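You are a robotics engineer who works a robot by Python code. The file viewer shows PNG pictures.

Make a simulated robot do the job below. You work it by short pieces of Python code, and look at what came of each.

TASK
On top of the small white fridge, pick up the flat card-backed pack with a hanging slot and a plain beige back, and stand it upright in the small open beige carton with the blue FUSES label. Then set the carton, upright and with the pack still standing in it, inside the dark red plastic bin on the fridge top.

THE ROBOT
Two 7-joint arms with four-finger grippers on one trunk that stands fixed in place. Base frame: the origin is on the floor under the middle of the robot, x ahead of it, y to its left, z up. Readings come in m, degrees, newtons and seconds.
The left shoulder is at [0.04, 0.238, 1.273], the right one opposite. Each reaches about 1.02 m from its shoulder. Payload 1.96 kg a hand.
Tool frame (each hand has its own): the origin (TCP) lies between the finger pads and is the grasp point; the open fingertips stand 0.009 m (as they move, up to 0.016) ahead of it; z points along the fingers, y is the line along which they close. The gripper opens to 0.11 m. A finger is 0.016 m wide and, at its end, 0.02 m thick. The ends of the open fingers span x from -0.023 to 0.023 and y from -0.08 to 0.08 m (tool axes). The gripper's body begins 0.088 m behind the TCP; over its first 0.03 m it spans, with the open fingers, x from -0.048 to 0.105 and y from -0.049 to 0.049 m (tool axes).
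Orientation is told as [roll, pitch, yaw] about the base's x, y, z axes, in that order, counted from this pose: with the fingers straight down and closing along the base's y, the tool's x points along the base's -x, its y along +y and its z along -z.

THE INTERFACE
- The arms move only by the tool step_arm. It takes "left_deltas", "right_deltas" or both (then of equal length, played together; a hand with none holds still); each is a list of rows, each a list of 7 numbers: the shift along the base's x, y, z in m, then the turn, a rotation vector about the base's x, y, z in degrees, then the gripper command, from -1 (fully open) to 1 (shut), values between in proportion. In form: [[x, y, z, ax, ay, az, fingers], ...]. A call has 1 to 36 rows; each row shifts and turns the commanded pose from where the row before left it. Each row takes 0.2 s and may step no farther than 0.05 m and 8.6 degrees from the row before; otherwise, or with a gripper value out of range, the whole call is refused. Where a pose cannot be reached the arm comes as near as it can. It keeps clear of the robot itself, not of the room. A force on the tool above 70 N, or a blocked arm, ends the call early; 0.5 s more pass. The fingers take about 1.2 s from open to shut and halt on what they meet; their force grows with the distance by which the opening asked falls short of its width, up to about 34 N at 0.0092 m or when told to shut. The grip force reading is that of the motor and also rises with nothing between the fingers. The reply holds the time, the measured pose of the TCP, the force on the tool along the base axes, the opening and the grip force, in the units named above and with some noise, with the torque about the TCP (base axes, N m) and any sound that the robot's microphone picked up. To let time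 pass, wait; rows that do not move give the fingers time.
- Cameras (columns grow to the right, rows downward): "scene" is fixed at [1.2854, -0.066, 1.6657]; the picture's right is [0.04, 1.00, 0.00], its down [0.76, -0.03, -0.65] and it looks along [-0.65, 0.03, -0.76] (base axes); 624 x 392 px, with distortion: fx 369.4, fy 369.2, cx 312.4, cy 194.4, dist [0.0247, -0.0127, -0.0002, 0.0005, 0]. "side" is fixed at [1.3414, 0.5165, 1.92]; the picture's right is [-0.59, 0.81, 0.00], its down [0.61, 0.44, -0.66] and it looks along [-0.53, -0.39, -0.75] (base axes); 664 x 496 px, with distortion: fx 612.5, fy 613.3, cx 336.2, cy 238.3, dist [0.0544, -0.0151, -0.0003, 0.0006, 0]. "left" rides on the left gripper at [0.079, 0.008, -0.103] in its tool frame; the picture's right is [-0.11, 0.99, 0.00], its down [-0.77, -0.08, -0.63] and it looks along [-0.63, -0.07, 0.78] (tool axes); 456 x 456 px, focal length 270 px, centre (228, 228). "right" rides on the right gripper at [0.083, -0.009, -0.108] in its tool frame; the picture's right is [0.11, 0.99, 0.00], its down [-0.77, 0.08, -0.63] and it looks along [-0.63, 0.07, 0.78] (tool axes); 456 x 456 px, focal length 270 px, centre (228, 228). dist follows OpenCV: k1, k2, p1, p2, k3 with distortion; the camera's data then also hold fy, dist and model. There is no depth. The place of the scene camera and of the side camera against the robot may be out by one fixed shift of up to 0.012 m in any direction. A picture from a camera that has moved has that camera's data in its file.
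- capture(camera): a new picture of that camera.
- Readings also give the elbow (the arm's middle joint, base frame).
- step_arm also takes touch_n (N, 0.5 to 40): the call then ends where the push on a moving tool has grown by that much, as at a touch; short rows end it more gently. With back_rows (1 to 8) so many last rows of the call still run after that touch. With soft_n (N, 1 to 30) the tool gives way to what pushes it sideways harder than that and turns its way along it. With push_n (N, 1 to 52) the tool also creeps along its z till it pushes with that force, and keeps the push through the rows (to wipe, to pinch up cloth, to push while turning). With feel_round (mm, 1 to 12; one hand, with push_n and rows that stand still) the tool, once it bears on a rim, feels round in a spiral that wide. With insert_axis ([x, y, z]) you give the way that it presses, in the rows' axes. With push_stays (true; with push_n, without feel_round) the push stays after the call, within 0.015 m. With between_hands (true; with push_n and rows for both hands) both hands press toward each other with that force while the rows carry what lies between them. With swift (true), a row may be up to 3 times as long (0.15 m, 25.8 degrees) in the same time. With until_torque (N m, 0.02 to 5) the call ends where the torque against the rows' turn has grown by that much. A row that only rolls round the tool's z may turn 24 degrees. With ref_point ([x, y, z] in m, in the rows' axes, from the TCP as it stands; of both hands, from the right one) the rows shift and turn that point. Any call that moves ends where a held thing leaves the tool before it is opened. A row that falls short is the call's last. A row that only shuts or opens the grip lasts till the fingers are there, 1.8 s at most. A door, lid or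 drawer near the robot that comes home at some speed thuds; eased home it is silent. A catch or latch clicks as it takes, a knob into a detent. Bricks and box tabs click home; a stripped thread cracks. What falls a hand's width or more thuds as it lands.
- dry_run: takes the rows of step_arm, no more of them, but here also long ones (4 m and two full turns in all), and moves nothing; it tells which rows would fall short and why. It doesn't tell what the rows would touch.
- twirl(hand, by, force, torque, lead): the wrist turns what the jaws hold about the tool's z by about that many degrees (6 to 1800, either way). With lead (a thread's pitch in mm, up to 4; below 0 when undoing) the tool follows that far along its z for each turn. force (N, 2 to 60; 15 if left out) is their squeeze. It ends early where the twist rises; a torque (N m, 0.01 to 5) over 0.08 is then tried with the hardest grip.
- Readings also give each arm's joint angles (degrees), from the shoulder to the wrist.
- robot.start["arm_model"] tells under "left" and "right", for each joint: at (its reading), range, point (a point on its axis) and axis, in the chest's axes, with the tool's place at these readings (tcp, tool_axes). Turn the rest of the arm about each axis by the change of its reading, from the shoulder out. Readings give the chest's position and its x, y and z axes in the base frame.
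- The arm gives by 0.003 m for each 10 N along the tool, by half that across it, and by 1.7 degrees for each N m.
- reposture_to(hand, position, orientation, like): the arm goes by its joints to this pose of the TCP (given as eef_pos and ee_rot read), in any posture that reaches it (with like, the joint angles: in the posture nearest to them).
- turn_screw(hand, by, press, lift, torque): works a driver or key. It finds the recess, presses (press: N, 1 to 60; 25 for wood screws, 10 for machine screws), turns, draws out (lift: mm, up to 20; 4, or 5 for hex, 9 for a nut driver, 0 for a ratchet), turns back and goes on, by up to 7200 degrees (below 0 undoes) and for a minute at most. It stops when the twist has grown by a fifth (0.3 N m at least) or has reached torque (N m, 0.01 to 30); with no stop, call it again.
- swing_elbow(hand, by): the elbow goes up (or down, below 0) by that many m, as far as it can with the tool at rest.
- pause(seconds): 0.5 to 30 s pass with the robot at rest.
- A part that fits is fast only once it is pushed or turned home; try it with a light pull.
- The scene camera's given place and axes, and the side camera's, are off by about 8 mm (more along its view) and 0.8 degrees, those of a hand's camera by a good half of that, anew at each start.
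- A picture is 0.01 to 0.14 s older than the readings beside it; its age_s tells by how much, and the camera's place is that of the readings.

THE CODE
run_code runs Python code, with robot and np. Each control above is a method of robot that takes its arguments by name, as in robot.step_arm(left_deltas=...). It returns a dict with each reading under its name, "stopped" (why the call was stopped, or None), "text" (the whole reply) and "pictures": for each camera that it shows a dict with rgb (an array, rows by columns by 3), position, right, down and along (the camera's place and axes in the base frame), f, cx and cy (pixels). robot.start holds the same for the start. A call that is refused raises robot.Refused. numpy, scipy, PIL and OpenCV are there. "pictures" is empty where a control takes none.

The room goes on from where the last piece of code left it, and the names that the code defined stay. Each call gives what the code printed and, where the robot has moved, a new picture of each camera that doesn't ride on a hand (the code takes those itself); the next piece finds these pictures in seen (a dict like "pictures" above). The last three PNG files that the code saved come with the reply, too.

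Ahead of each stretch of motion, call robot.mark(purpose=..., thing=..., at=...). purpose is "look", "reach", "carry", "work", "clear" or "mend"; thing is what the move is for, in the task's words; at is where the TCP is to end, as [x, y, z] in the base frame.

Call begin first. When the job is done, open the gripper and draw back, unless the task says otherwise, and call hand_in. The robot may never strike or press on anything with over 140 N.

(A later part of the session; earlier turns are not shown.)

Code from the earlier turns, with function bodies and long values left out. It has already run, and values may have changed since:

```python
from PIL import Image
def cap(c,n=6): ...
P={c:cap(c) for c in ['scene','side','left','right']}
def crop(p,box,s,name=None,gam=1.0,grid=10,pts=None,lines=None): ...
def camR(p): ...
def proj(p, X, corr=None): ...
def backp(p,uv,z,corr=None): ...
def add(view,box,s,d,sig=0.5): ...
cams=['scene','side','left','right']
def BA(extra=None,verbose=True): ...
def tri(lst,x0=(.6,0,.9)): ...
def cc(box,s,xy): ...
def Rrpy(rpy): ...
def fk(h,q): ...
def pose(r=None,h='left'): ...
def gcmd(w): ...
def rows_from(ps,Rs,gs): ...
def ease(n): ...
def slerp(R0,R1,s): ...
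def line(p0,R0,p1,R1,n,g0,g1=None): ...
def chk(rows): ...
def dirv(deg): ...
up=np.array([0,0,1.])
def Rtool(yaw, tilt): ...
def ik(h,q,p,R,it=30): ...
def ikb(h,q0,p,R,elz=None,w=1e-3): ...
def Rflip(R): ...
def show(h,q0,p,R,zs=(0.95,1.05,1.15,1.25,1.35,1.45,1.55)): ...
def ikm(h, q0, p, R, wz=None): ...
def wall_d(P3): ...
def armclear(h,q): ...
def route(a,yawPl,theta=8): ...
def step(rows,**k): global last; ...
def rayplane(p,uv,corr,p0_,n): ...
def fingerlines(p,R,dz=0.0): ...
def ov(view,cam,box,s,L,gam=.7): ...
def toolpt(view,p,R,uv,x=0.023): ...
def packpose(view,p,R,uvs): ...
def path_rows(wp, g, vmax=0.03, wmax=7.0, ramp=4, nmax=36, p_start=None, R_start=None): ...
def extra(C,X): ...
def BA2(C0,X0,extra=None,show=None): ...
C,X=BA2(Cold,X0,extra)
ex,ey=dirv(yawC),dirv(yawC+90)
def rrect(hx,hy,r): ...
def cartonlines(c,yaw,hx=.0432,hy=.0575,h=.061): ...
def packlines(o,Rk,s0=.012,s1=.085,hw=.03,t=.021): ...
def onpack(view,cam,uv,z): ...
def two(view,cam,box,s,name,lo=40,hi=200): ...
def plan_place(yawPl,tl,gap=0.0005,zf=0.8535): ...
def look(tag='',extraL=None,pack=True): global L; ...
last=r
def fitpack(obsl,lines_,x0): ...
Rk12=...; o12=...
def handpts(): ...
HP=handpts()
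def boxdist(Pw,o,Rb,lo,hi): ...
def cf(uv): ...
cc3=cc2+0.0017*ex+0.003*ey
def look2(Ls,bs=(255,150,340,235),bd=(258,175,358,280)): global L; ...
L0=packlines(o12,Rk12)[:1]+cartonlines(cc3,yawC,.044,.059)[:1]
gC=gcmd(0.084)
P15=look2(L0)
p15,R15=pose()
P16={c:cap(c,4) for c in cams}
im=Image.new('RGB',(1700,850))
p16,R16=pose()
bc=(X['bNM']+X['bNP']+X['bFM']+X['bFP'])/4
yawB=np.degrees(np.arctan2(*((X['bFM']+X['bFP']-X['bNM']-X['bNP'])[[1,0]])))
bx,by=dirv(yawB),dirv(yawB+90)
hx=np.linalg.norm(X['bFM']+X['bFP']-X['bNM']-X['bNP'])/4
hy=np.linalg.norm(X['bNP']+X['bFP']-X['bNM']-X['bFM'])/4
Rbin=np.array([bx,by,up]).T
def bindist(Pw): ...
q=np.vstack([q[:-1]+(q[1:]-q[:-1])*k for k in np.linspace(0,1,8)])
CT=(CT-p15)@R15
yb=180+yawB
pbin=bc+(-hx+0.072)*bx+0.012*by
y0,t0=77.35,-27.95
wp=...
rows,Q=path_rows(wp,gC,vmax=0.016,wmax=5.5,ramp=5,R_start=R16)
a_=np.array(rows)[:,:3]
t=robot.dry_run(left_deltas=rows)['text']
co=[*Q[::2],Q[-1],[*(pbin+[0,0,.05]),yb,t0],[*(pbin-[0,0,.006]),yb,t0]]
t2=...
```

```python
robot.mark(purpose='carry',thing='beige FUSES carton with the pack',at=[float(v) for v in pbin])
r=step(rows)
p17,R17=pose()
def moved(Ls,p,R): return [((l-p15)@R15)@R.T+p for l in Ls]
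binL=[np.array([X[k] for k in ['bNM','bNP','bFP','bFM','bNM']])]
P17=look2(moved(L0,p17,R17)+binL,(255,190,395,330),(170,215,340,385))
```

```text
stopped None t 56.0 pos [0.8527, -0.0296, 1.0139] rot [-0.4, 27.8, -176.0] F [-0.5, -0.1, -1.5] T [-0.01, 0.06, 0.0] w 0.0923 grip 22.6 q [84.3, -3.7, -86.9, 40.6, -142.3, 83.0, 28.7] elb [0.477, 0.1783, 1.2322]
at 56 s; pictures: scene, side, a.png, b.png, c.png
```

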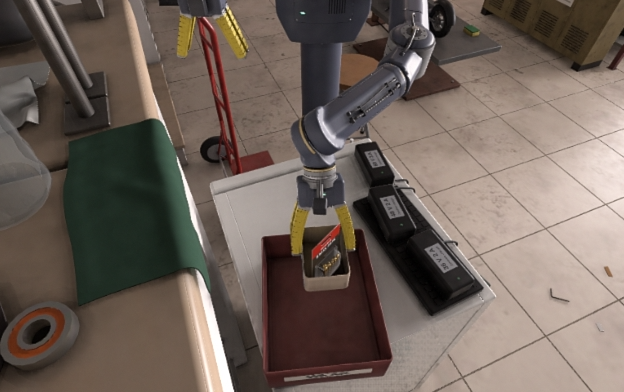

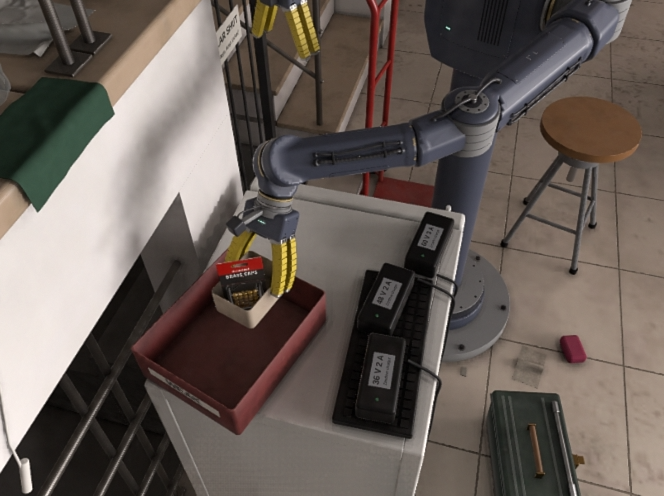

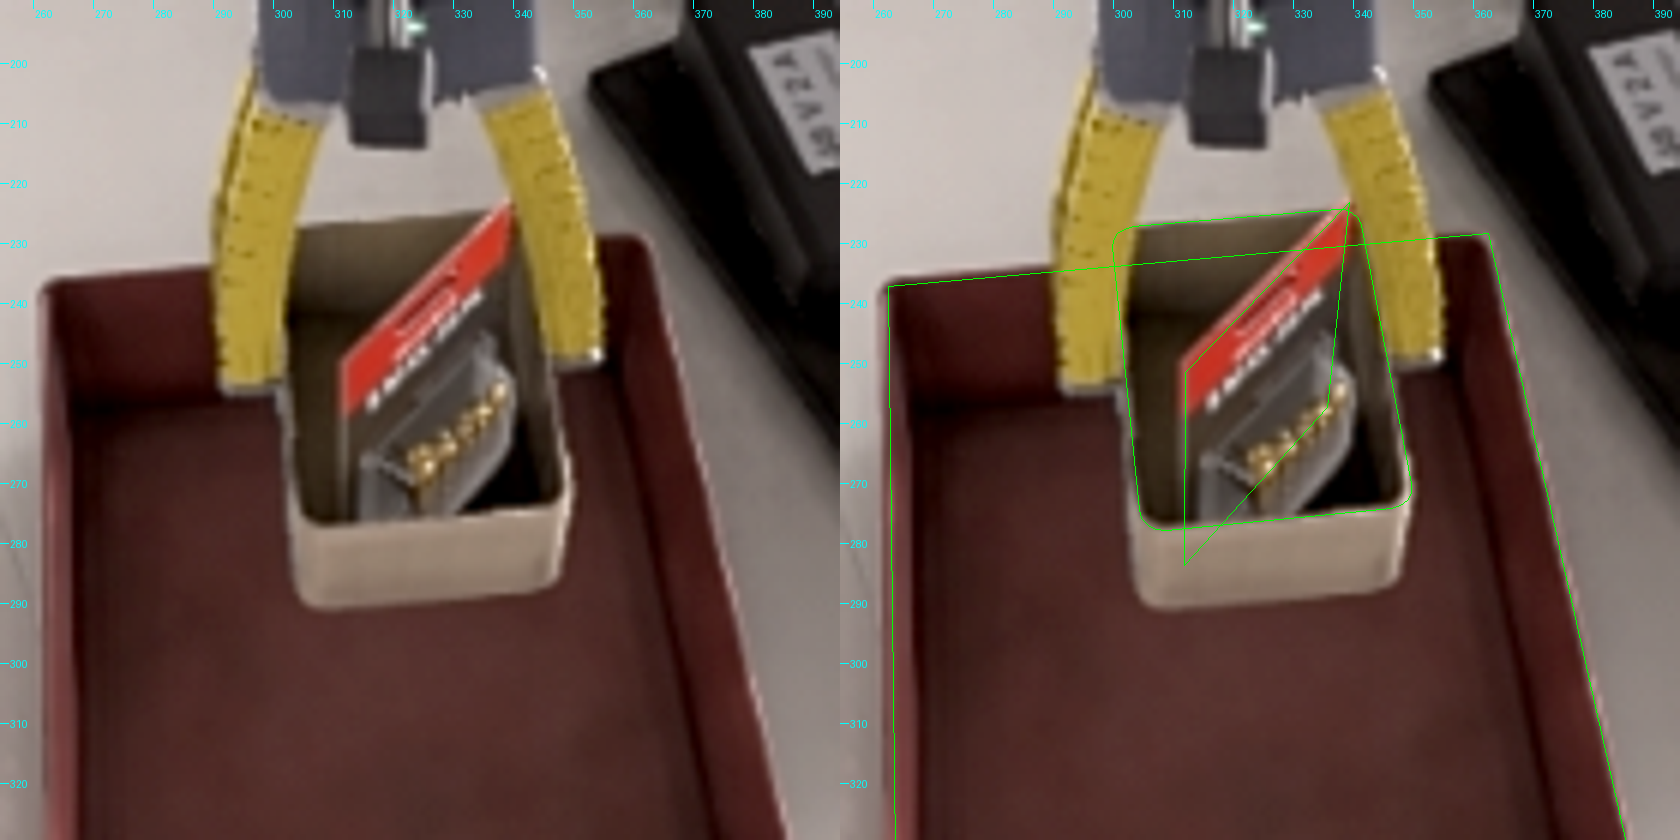

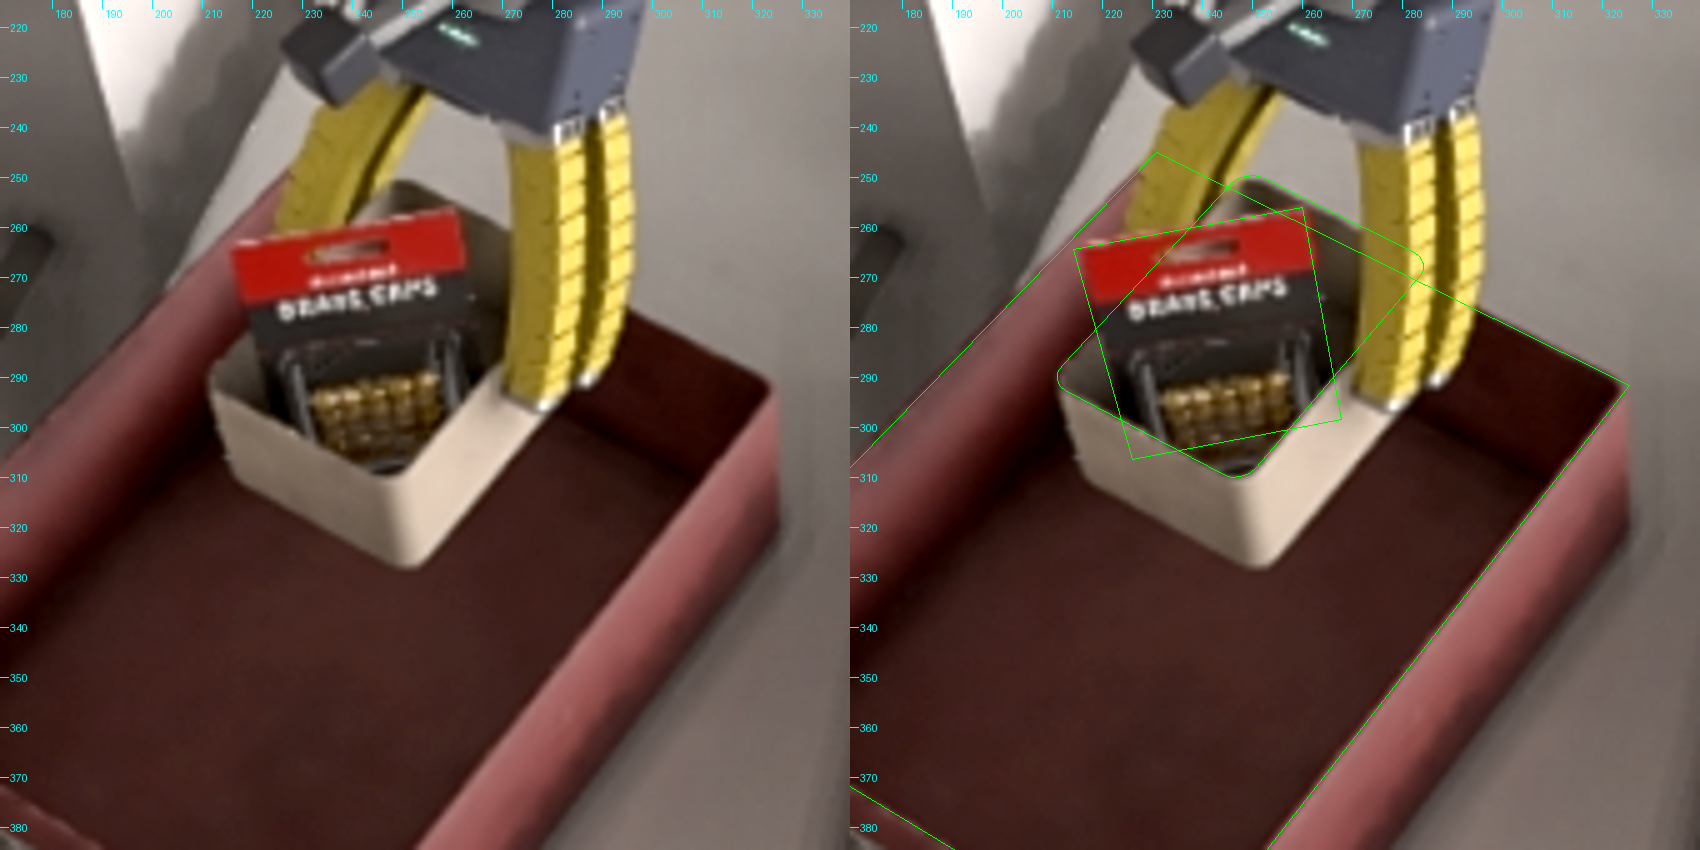

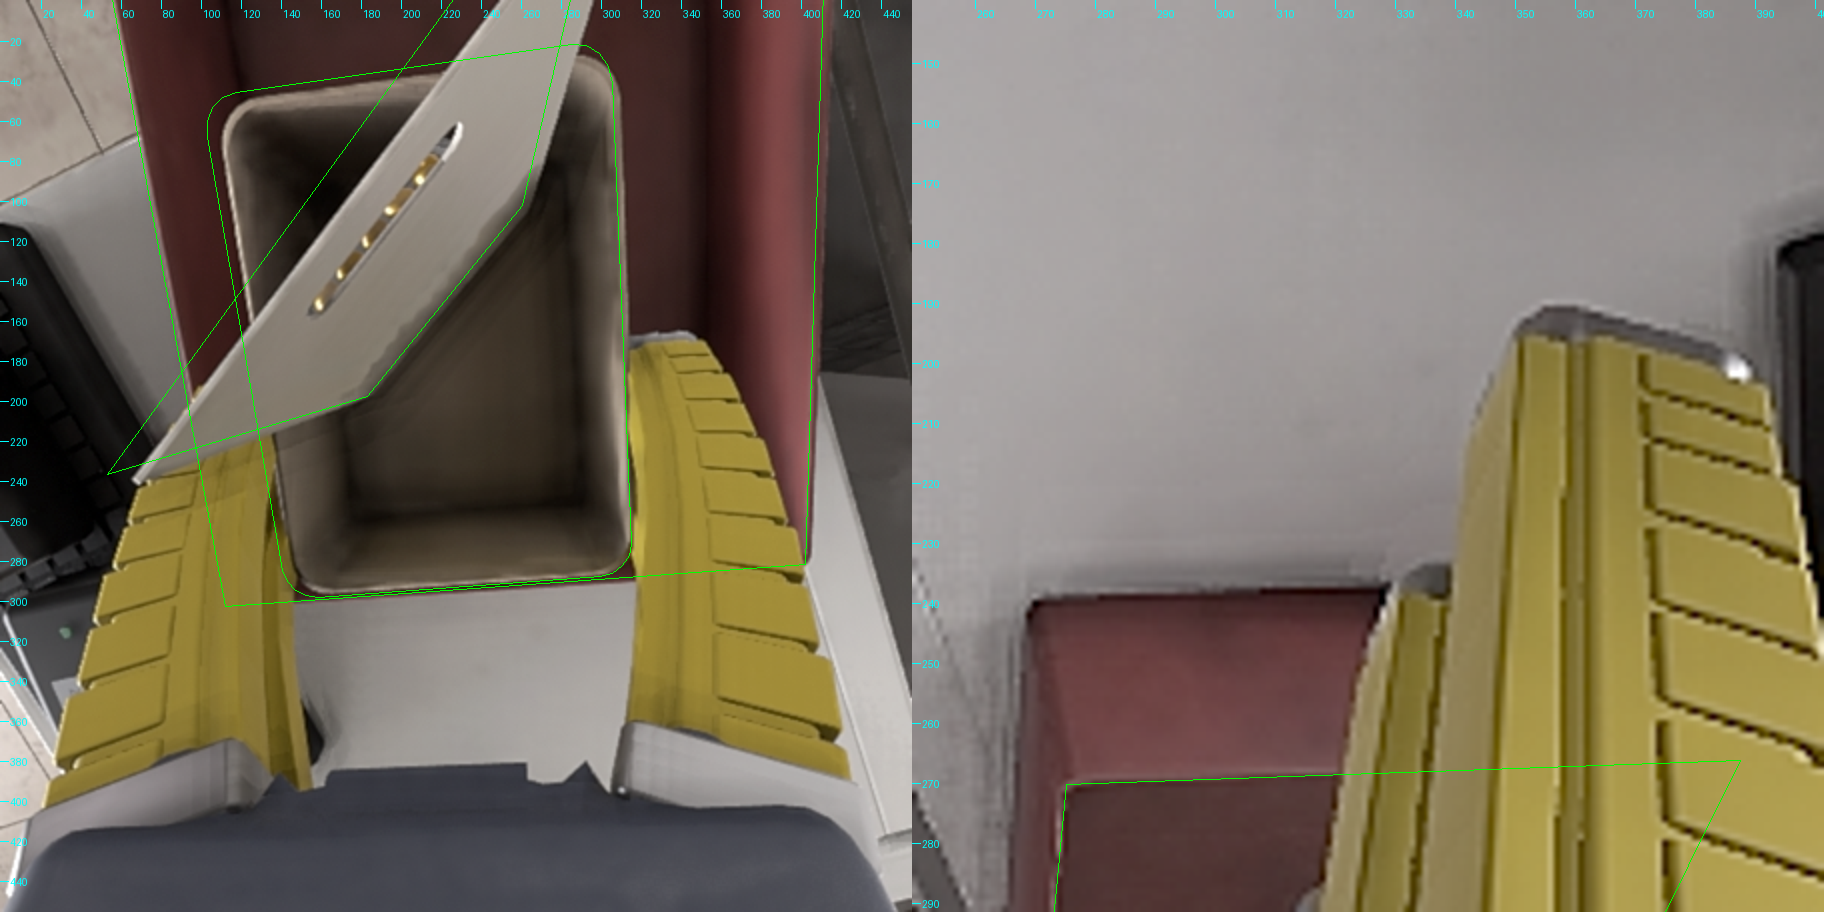

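```python
p,R=pose(); Rb=Rtool(yb,t0)
tgt=np.array([pbin[0],pbin[1],0.911])
rows=line(p,R,tgt,R,12,gC); print(chk(rows))
r=step(rows)
if not r['stopped'] and r['left_force'][2]<1.5:
    r=step([[0,0,-0.0015,0,0,0,gC] for i in range(11)],touch_n=2.5)
p18,R18=pose()
P18=look2(moved(L0,p18,R18)+binL,(255,190,395,330),(170,215,340,385))
```

```text
(12, np.float64(0.0133), np.float64(0.0))
stopped None t 58.8 pos [0.8533, -0.0302, 0.9105] rot [-0.4, 27.8, -176.0] F [0.5, -0.6, -0.6] T [0.02, 0.07, -0.02] w 0.0923 grip 22.6 q [76.3, -7.3, -86.9, 31.2, -143.0, 72.5, 30.1] elb [0.4648, 0.149, 1.1737]
stopped stopped in row 7 (left hand): the force on the tool changed by as much as was asked; the commanded pose now lies on the row's line, as far along as the tool got t 60.7 pos [0.8521, -0.0312, 0.9015] rot [-0.2, 28.2, -175.9] F [-0.1, -0.2, -0.1] T [-0.04, -0.09, 0.05] w 0.0923 grip 22.0 q [75.6, -7.8, -86.9, 30.3, -143.2, 71.5, 30.4] elb [0.4627, 0.1456, 1.1683]
time_s: 60.7
left_eef_pos: [0.8521, -0.0312, 0.9015]
left_ee_rot: [-0.2, 28.2, -175.9]
left_force: [-0.1, -0.2, -0.1]
left_torque: [-0.04, -0.09, 0.05]
left_width: 0.0923
left_finger_force: 22.0
left_joint angles: [75.6, -7.8, -86.9, 30.3, -143.2, 71.5, 30.4]
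left_elbow: [0.4627, 0.1456, 1.1683]
right_eef_pos: [0.4505, -0.2754, 1.2229]
right_ee_rot: [-0.1, 0.0, -4.4]
right_force: [-0.1, 0.3, 0.3]
right_torque: [-0.02, -0.01, 0.01]
right_width: 0.1101
right_finger_force: 0.0
right_joint angles: [110.1, 54.5, -85.6, 121.8, -113.4, 126.3, -150.6]
right_elbow: [0.3045, -0.5768, 1.3715]
left joints
at 61 s; pictures: scene, side, a.png, b.png, c.png
```

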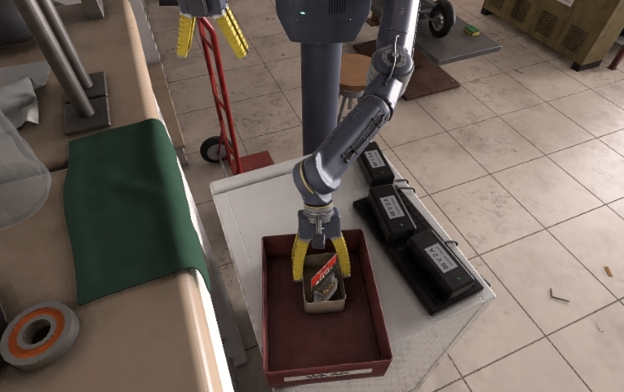

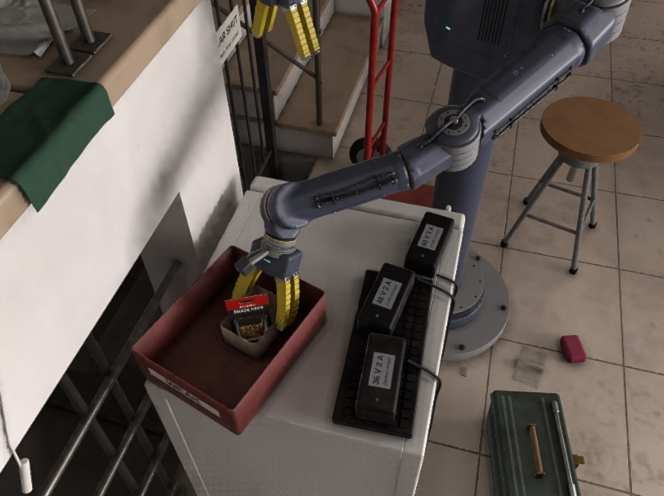

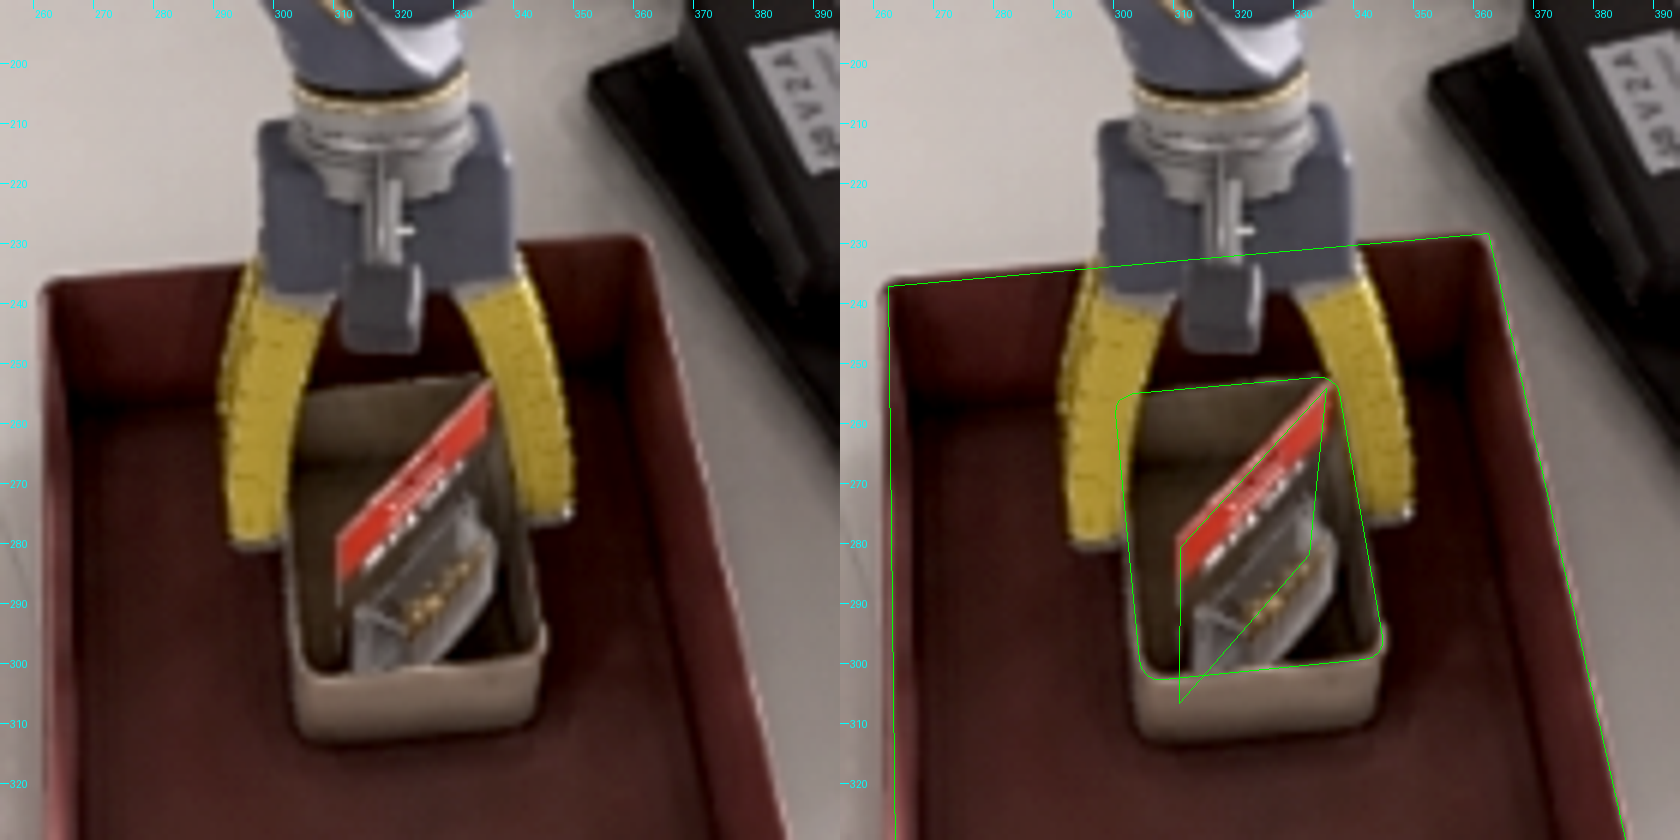

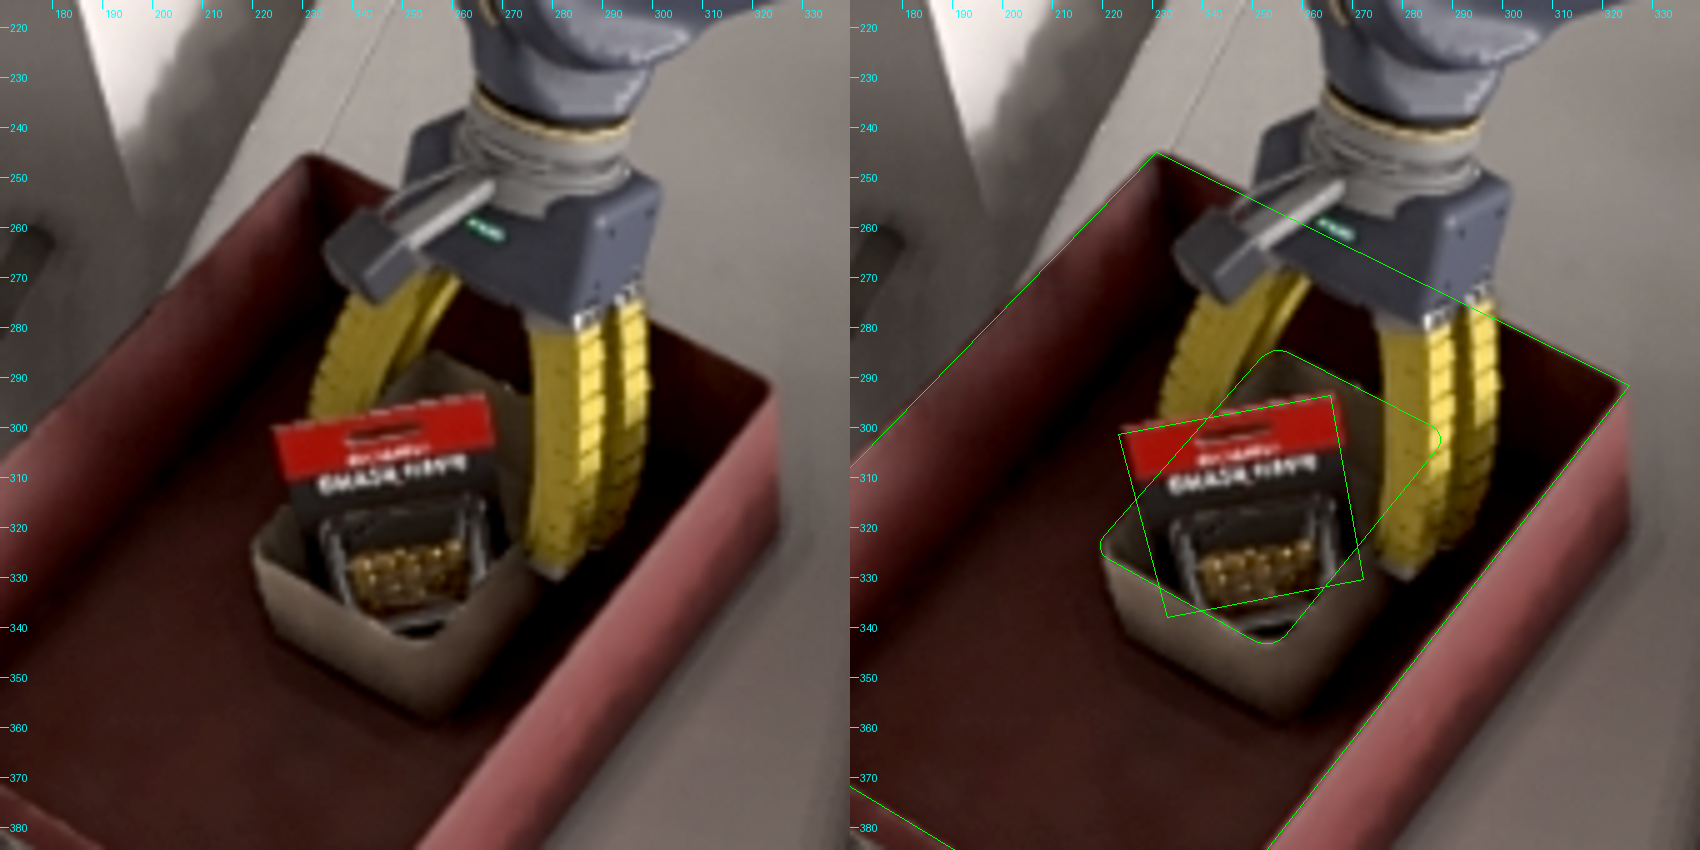

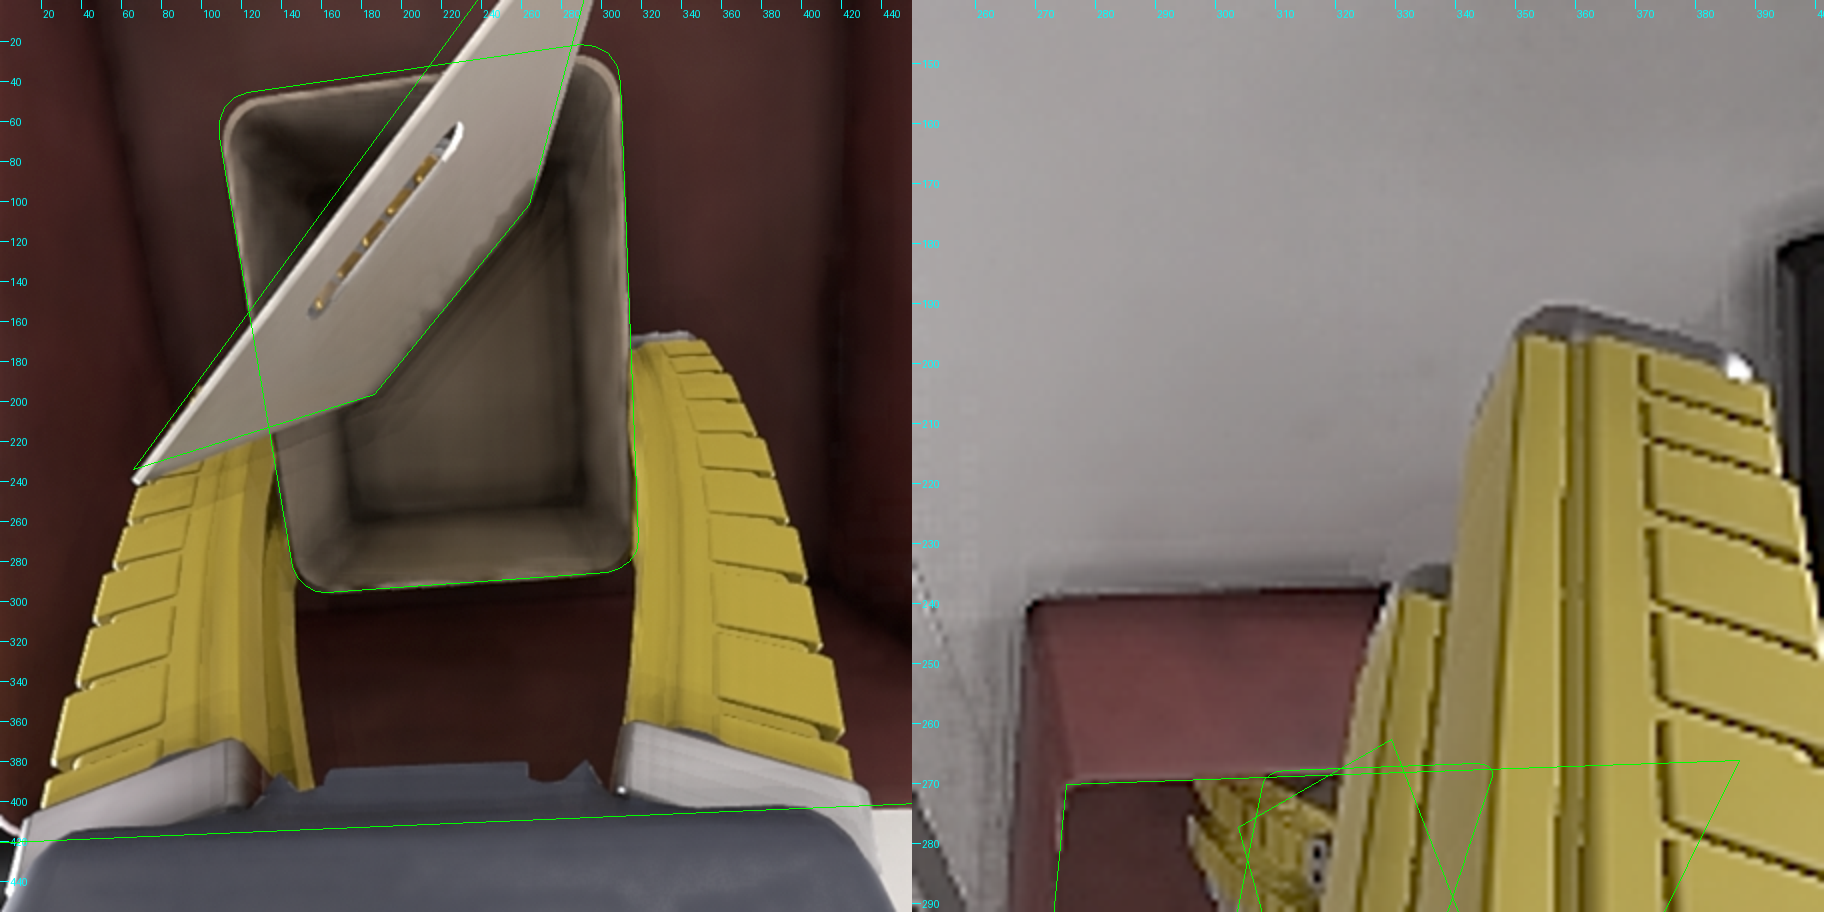

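```python
pend=p18-0.11*R18[:,2]+np.array([-.07,.025,.075])
robot.mark(purpose='clear',thing='beige FUSES carton with the pack',at=[float(v) for v in pend])
r=step([[0,0,0,0,0,0,gcmd(w)] for w in (0.089,0.094,0.10,0.11,0.11)])
p,R=pose()
rpy=last['left_ee_rot']
wp=[[*p,yb,t0],[*(p-0.05*R[:,2]),yb,t0],[*(p-0.10*R[:,2]),yb,t0],[*pend,yb,t0]]
rows,Q=path_rows(wp,-1,vmax=0.025,ramp=4,R_start=Rtool(yb,t0)); print(chk(rows))
print([round(float(bindist(HP@R.T+q[:3])),3) for q in Q])
oP=((o12-p15)@R15)@R18.T+p18; RkP=R18@R15.T@Rk12
print([round(float(boxdist(HP@R.T+q[:3],oP,RkP,[-.13,-.04,0],[0,.04,.002])),3) for q in Q])
t=robot.dry_run(left_deltas=rows)['text']; print(t)
if last['left_width']>0.105 and 'every row' in t:
    r=step(rows)
P19=look2(moved(L0,p18,R18)+binL,(255,215,395,355),(170,230,340,400))
```

```text
stopped None t 62.4 pos [0.8523, -0.0306, 0.9022] rot [-0.2, 27.9, -175.9] F [-0.6, -0.2, 1.6] T [-0.03, -0.02, 0.0] w 0.1099 grip 0.1 q [75.7, -7.8, -86.8, 30.1, -142.9, 71.7, 30.0] elb [0.4627, 0.1456, 1.1683]
(13, np.float64(0.024), np.float64(0.0))
[0.008, 0.01, 0.015, 0.015, 0.015, 0.016, 0.018, 0.035, 0.055, 0.076, 0.095, 0.109, 0.116, 0.118]
[0.015, 0.016, 0.018, 0.023, 0.029, 0.035, 0.043, 0.058, 0.078, 0.101, 0.123, 0.138, 0.146, 0.147]
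every row is in reach
stopped None t 65.5 pos [0.7296, -0.007, 1.0738] rot [-0.2, 27.9, -175.9] F [0.2, -1.0, 0.2] T [0.04, 0.05, 0.01] w 0.1099 grip 0.1 q [93.1, 11.8, -94.5, 82.9, -142.9, 96.0, 49.2] elb [0.4782, 0.2959, 1.2948]
at 65 s; pictures: scene, side, a.png, b.png, c.png
```

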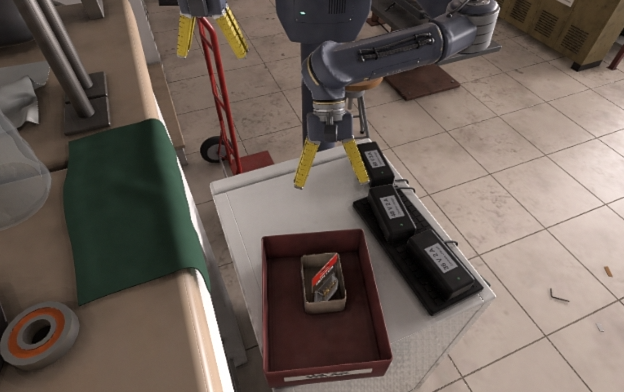

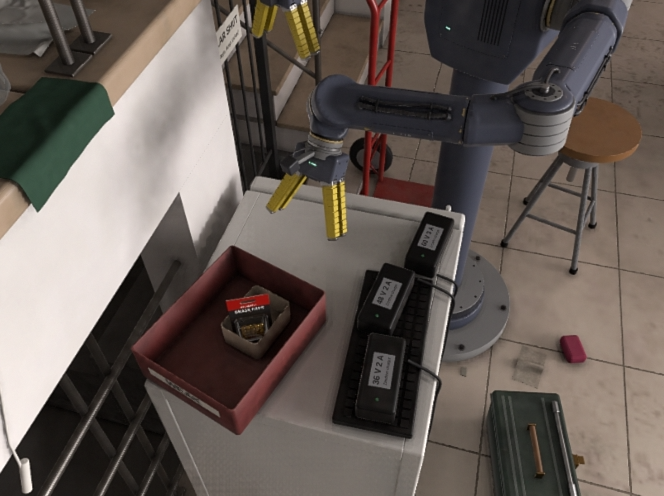

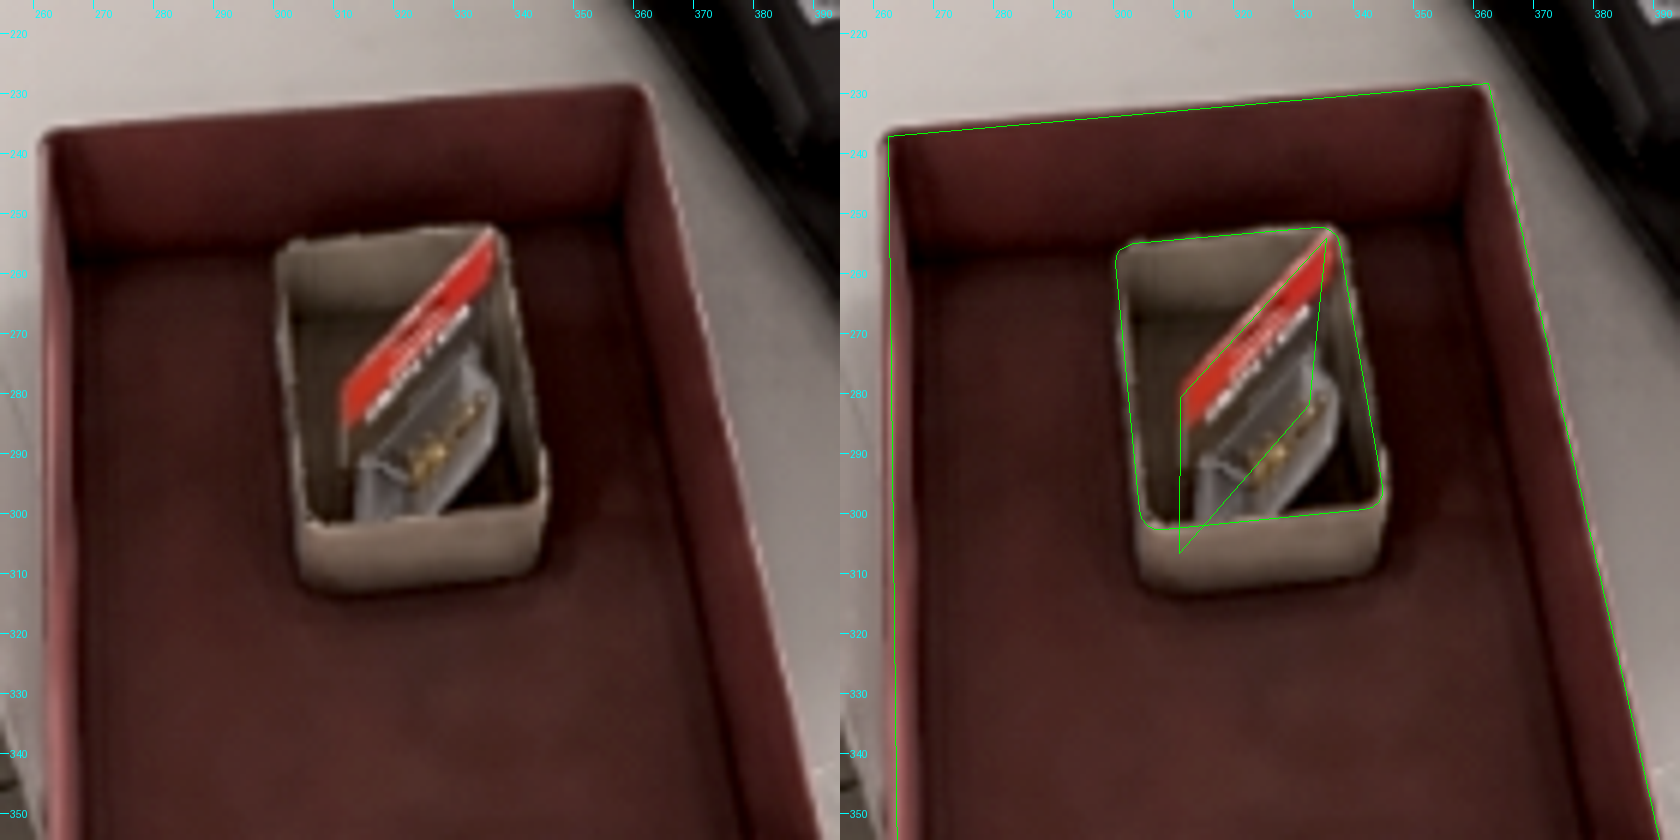

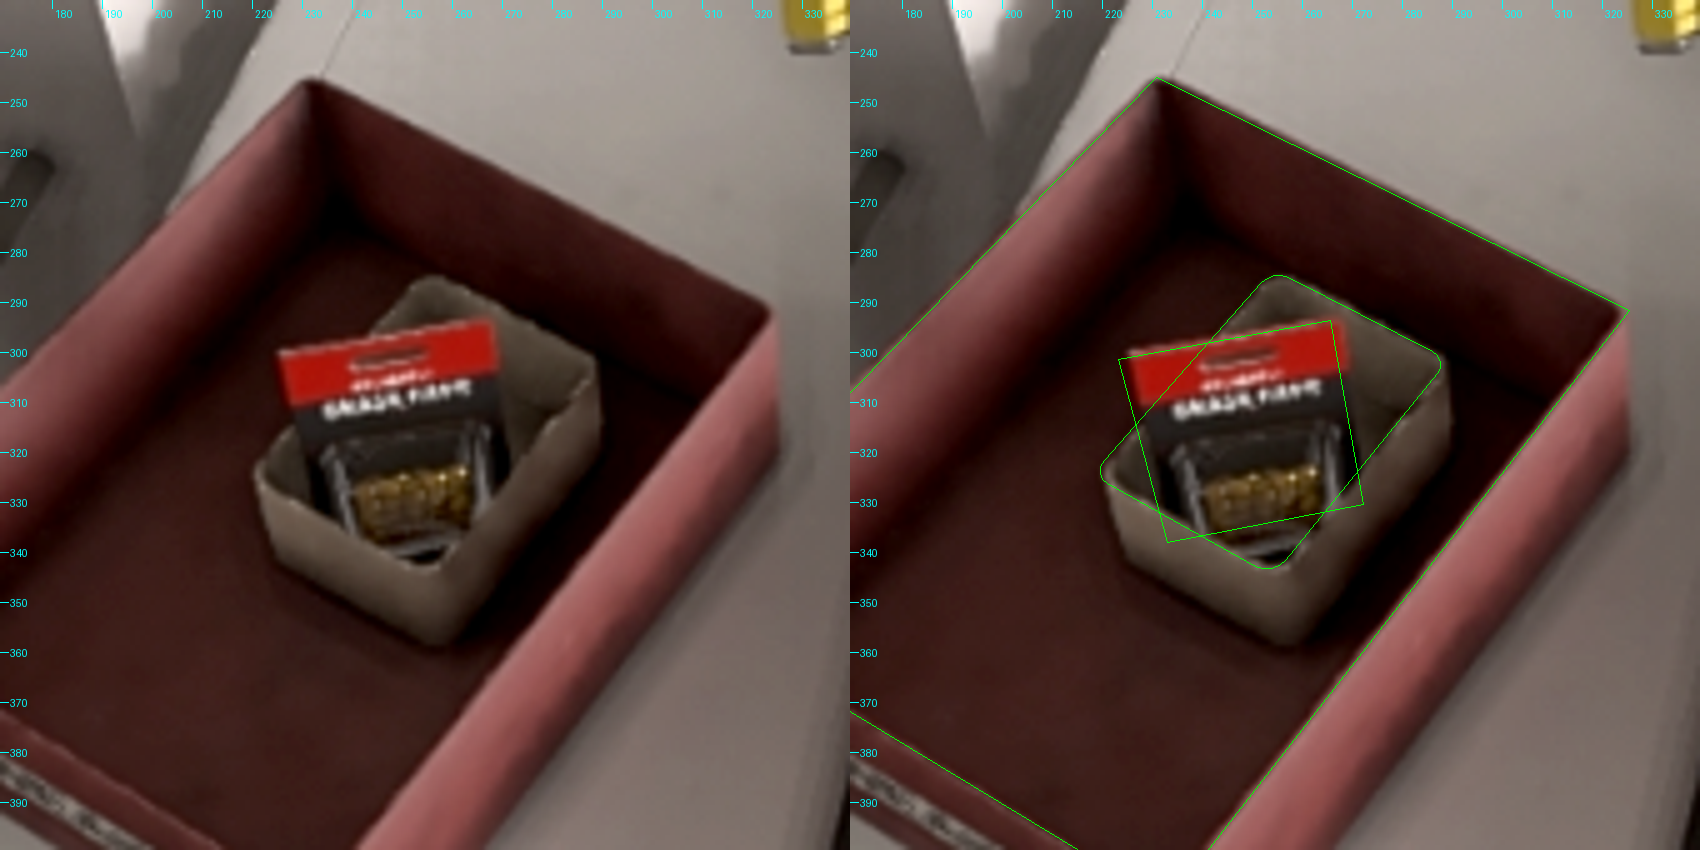

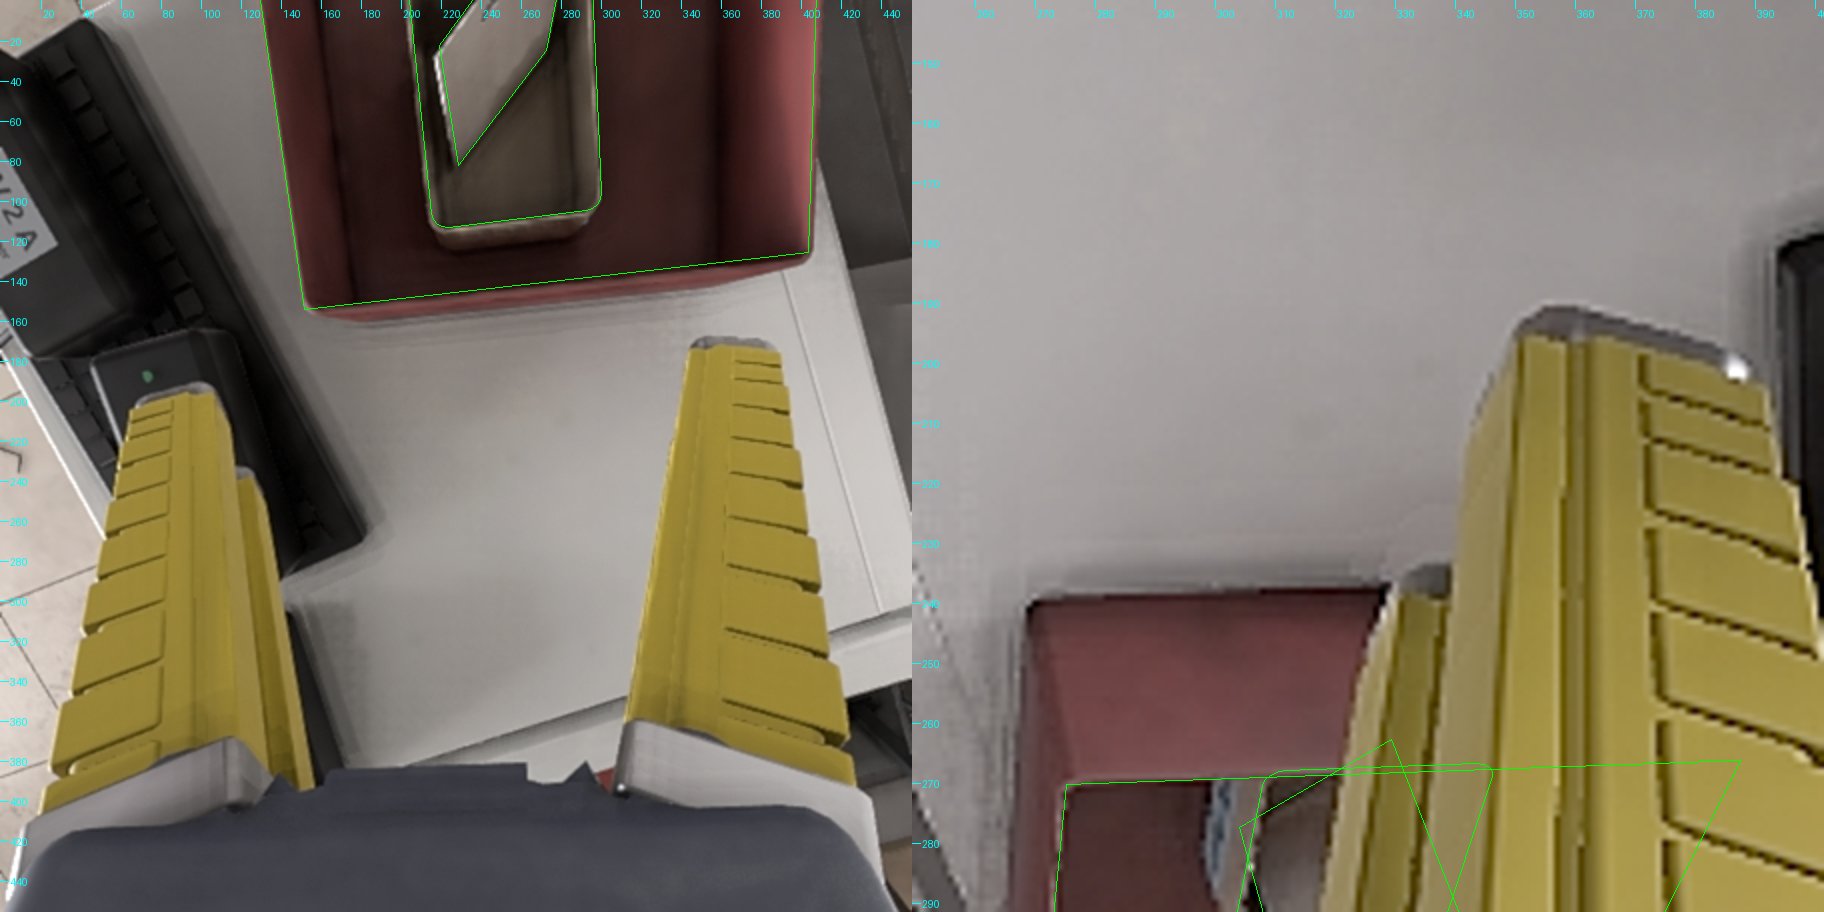

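```python
for c,box,s,n in [('side',(120,160,480,450),2,'a.png'),('scene',(195,125,510,392),2,'b.png')]:
    now=cap(c); a0=P[c]['rgb'].astype(float); a1=now['rgb'].astype(float)
    k=np.median(a0.reshape(-1,3)+1,0)/np.median(a1.reshape(-1,3)+1,0)
    d=dict(now); d['rgb']=np.clip(np.abs(a1*k-a0)*4,0,255).astype(np.uint8)
    i1=crop(now,box,s,None,.8,grid=0); i2=crop(d,box,s,None,1,grid=0)
    im=Image.new('RGB',(i1.width*2,i1.height)); im.paste(i1,(0,0)); im.paste(i2,(i1.width,0)); im.save(n)
```

```text
at 65 s; pictures: a.png, b.png
```

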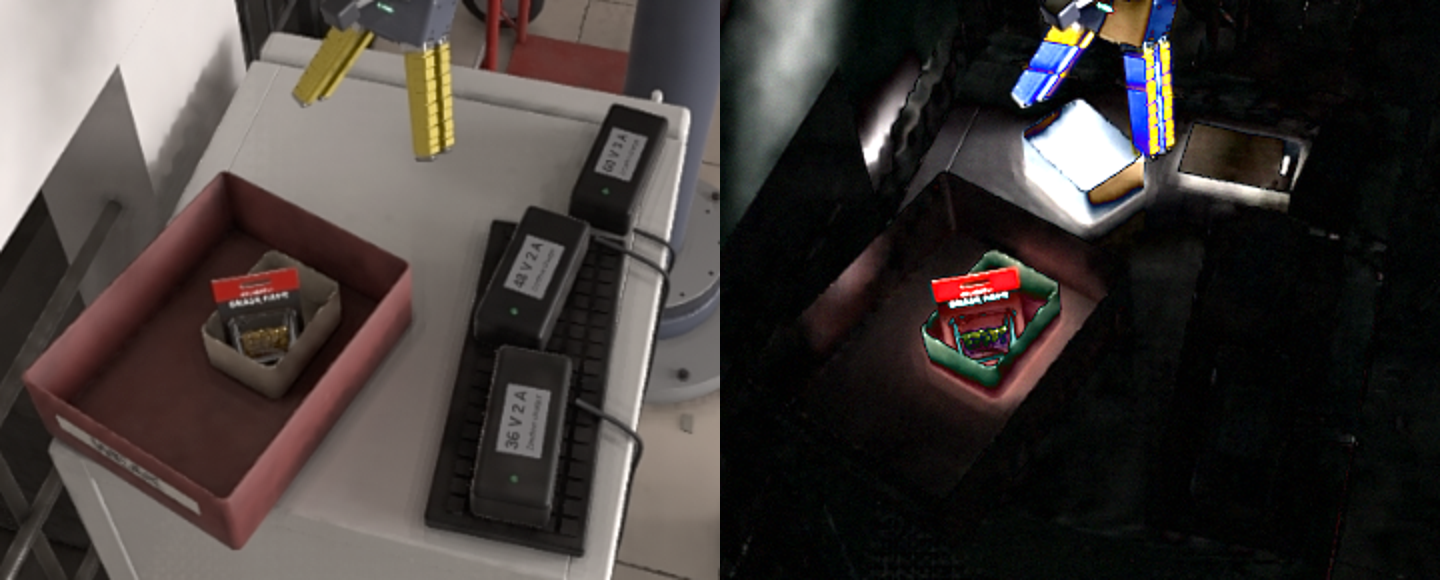

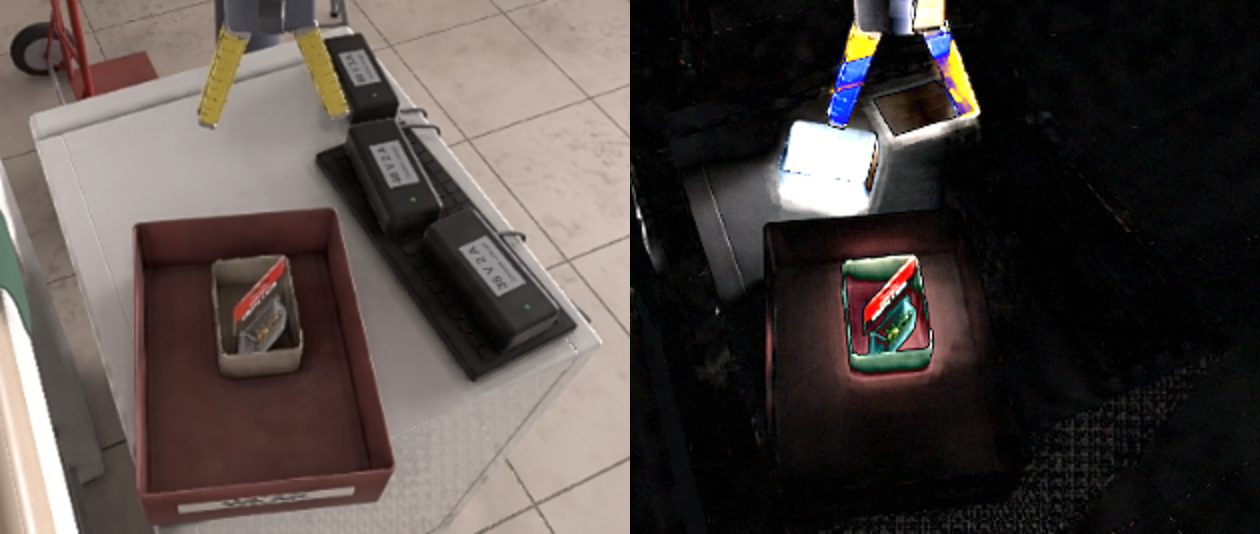

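Request:
hand_in()

```text
Handed in.
```

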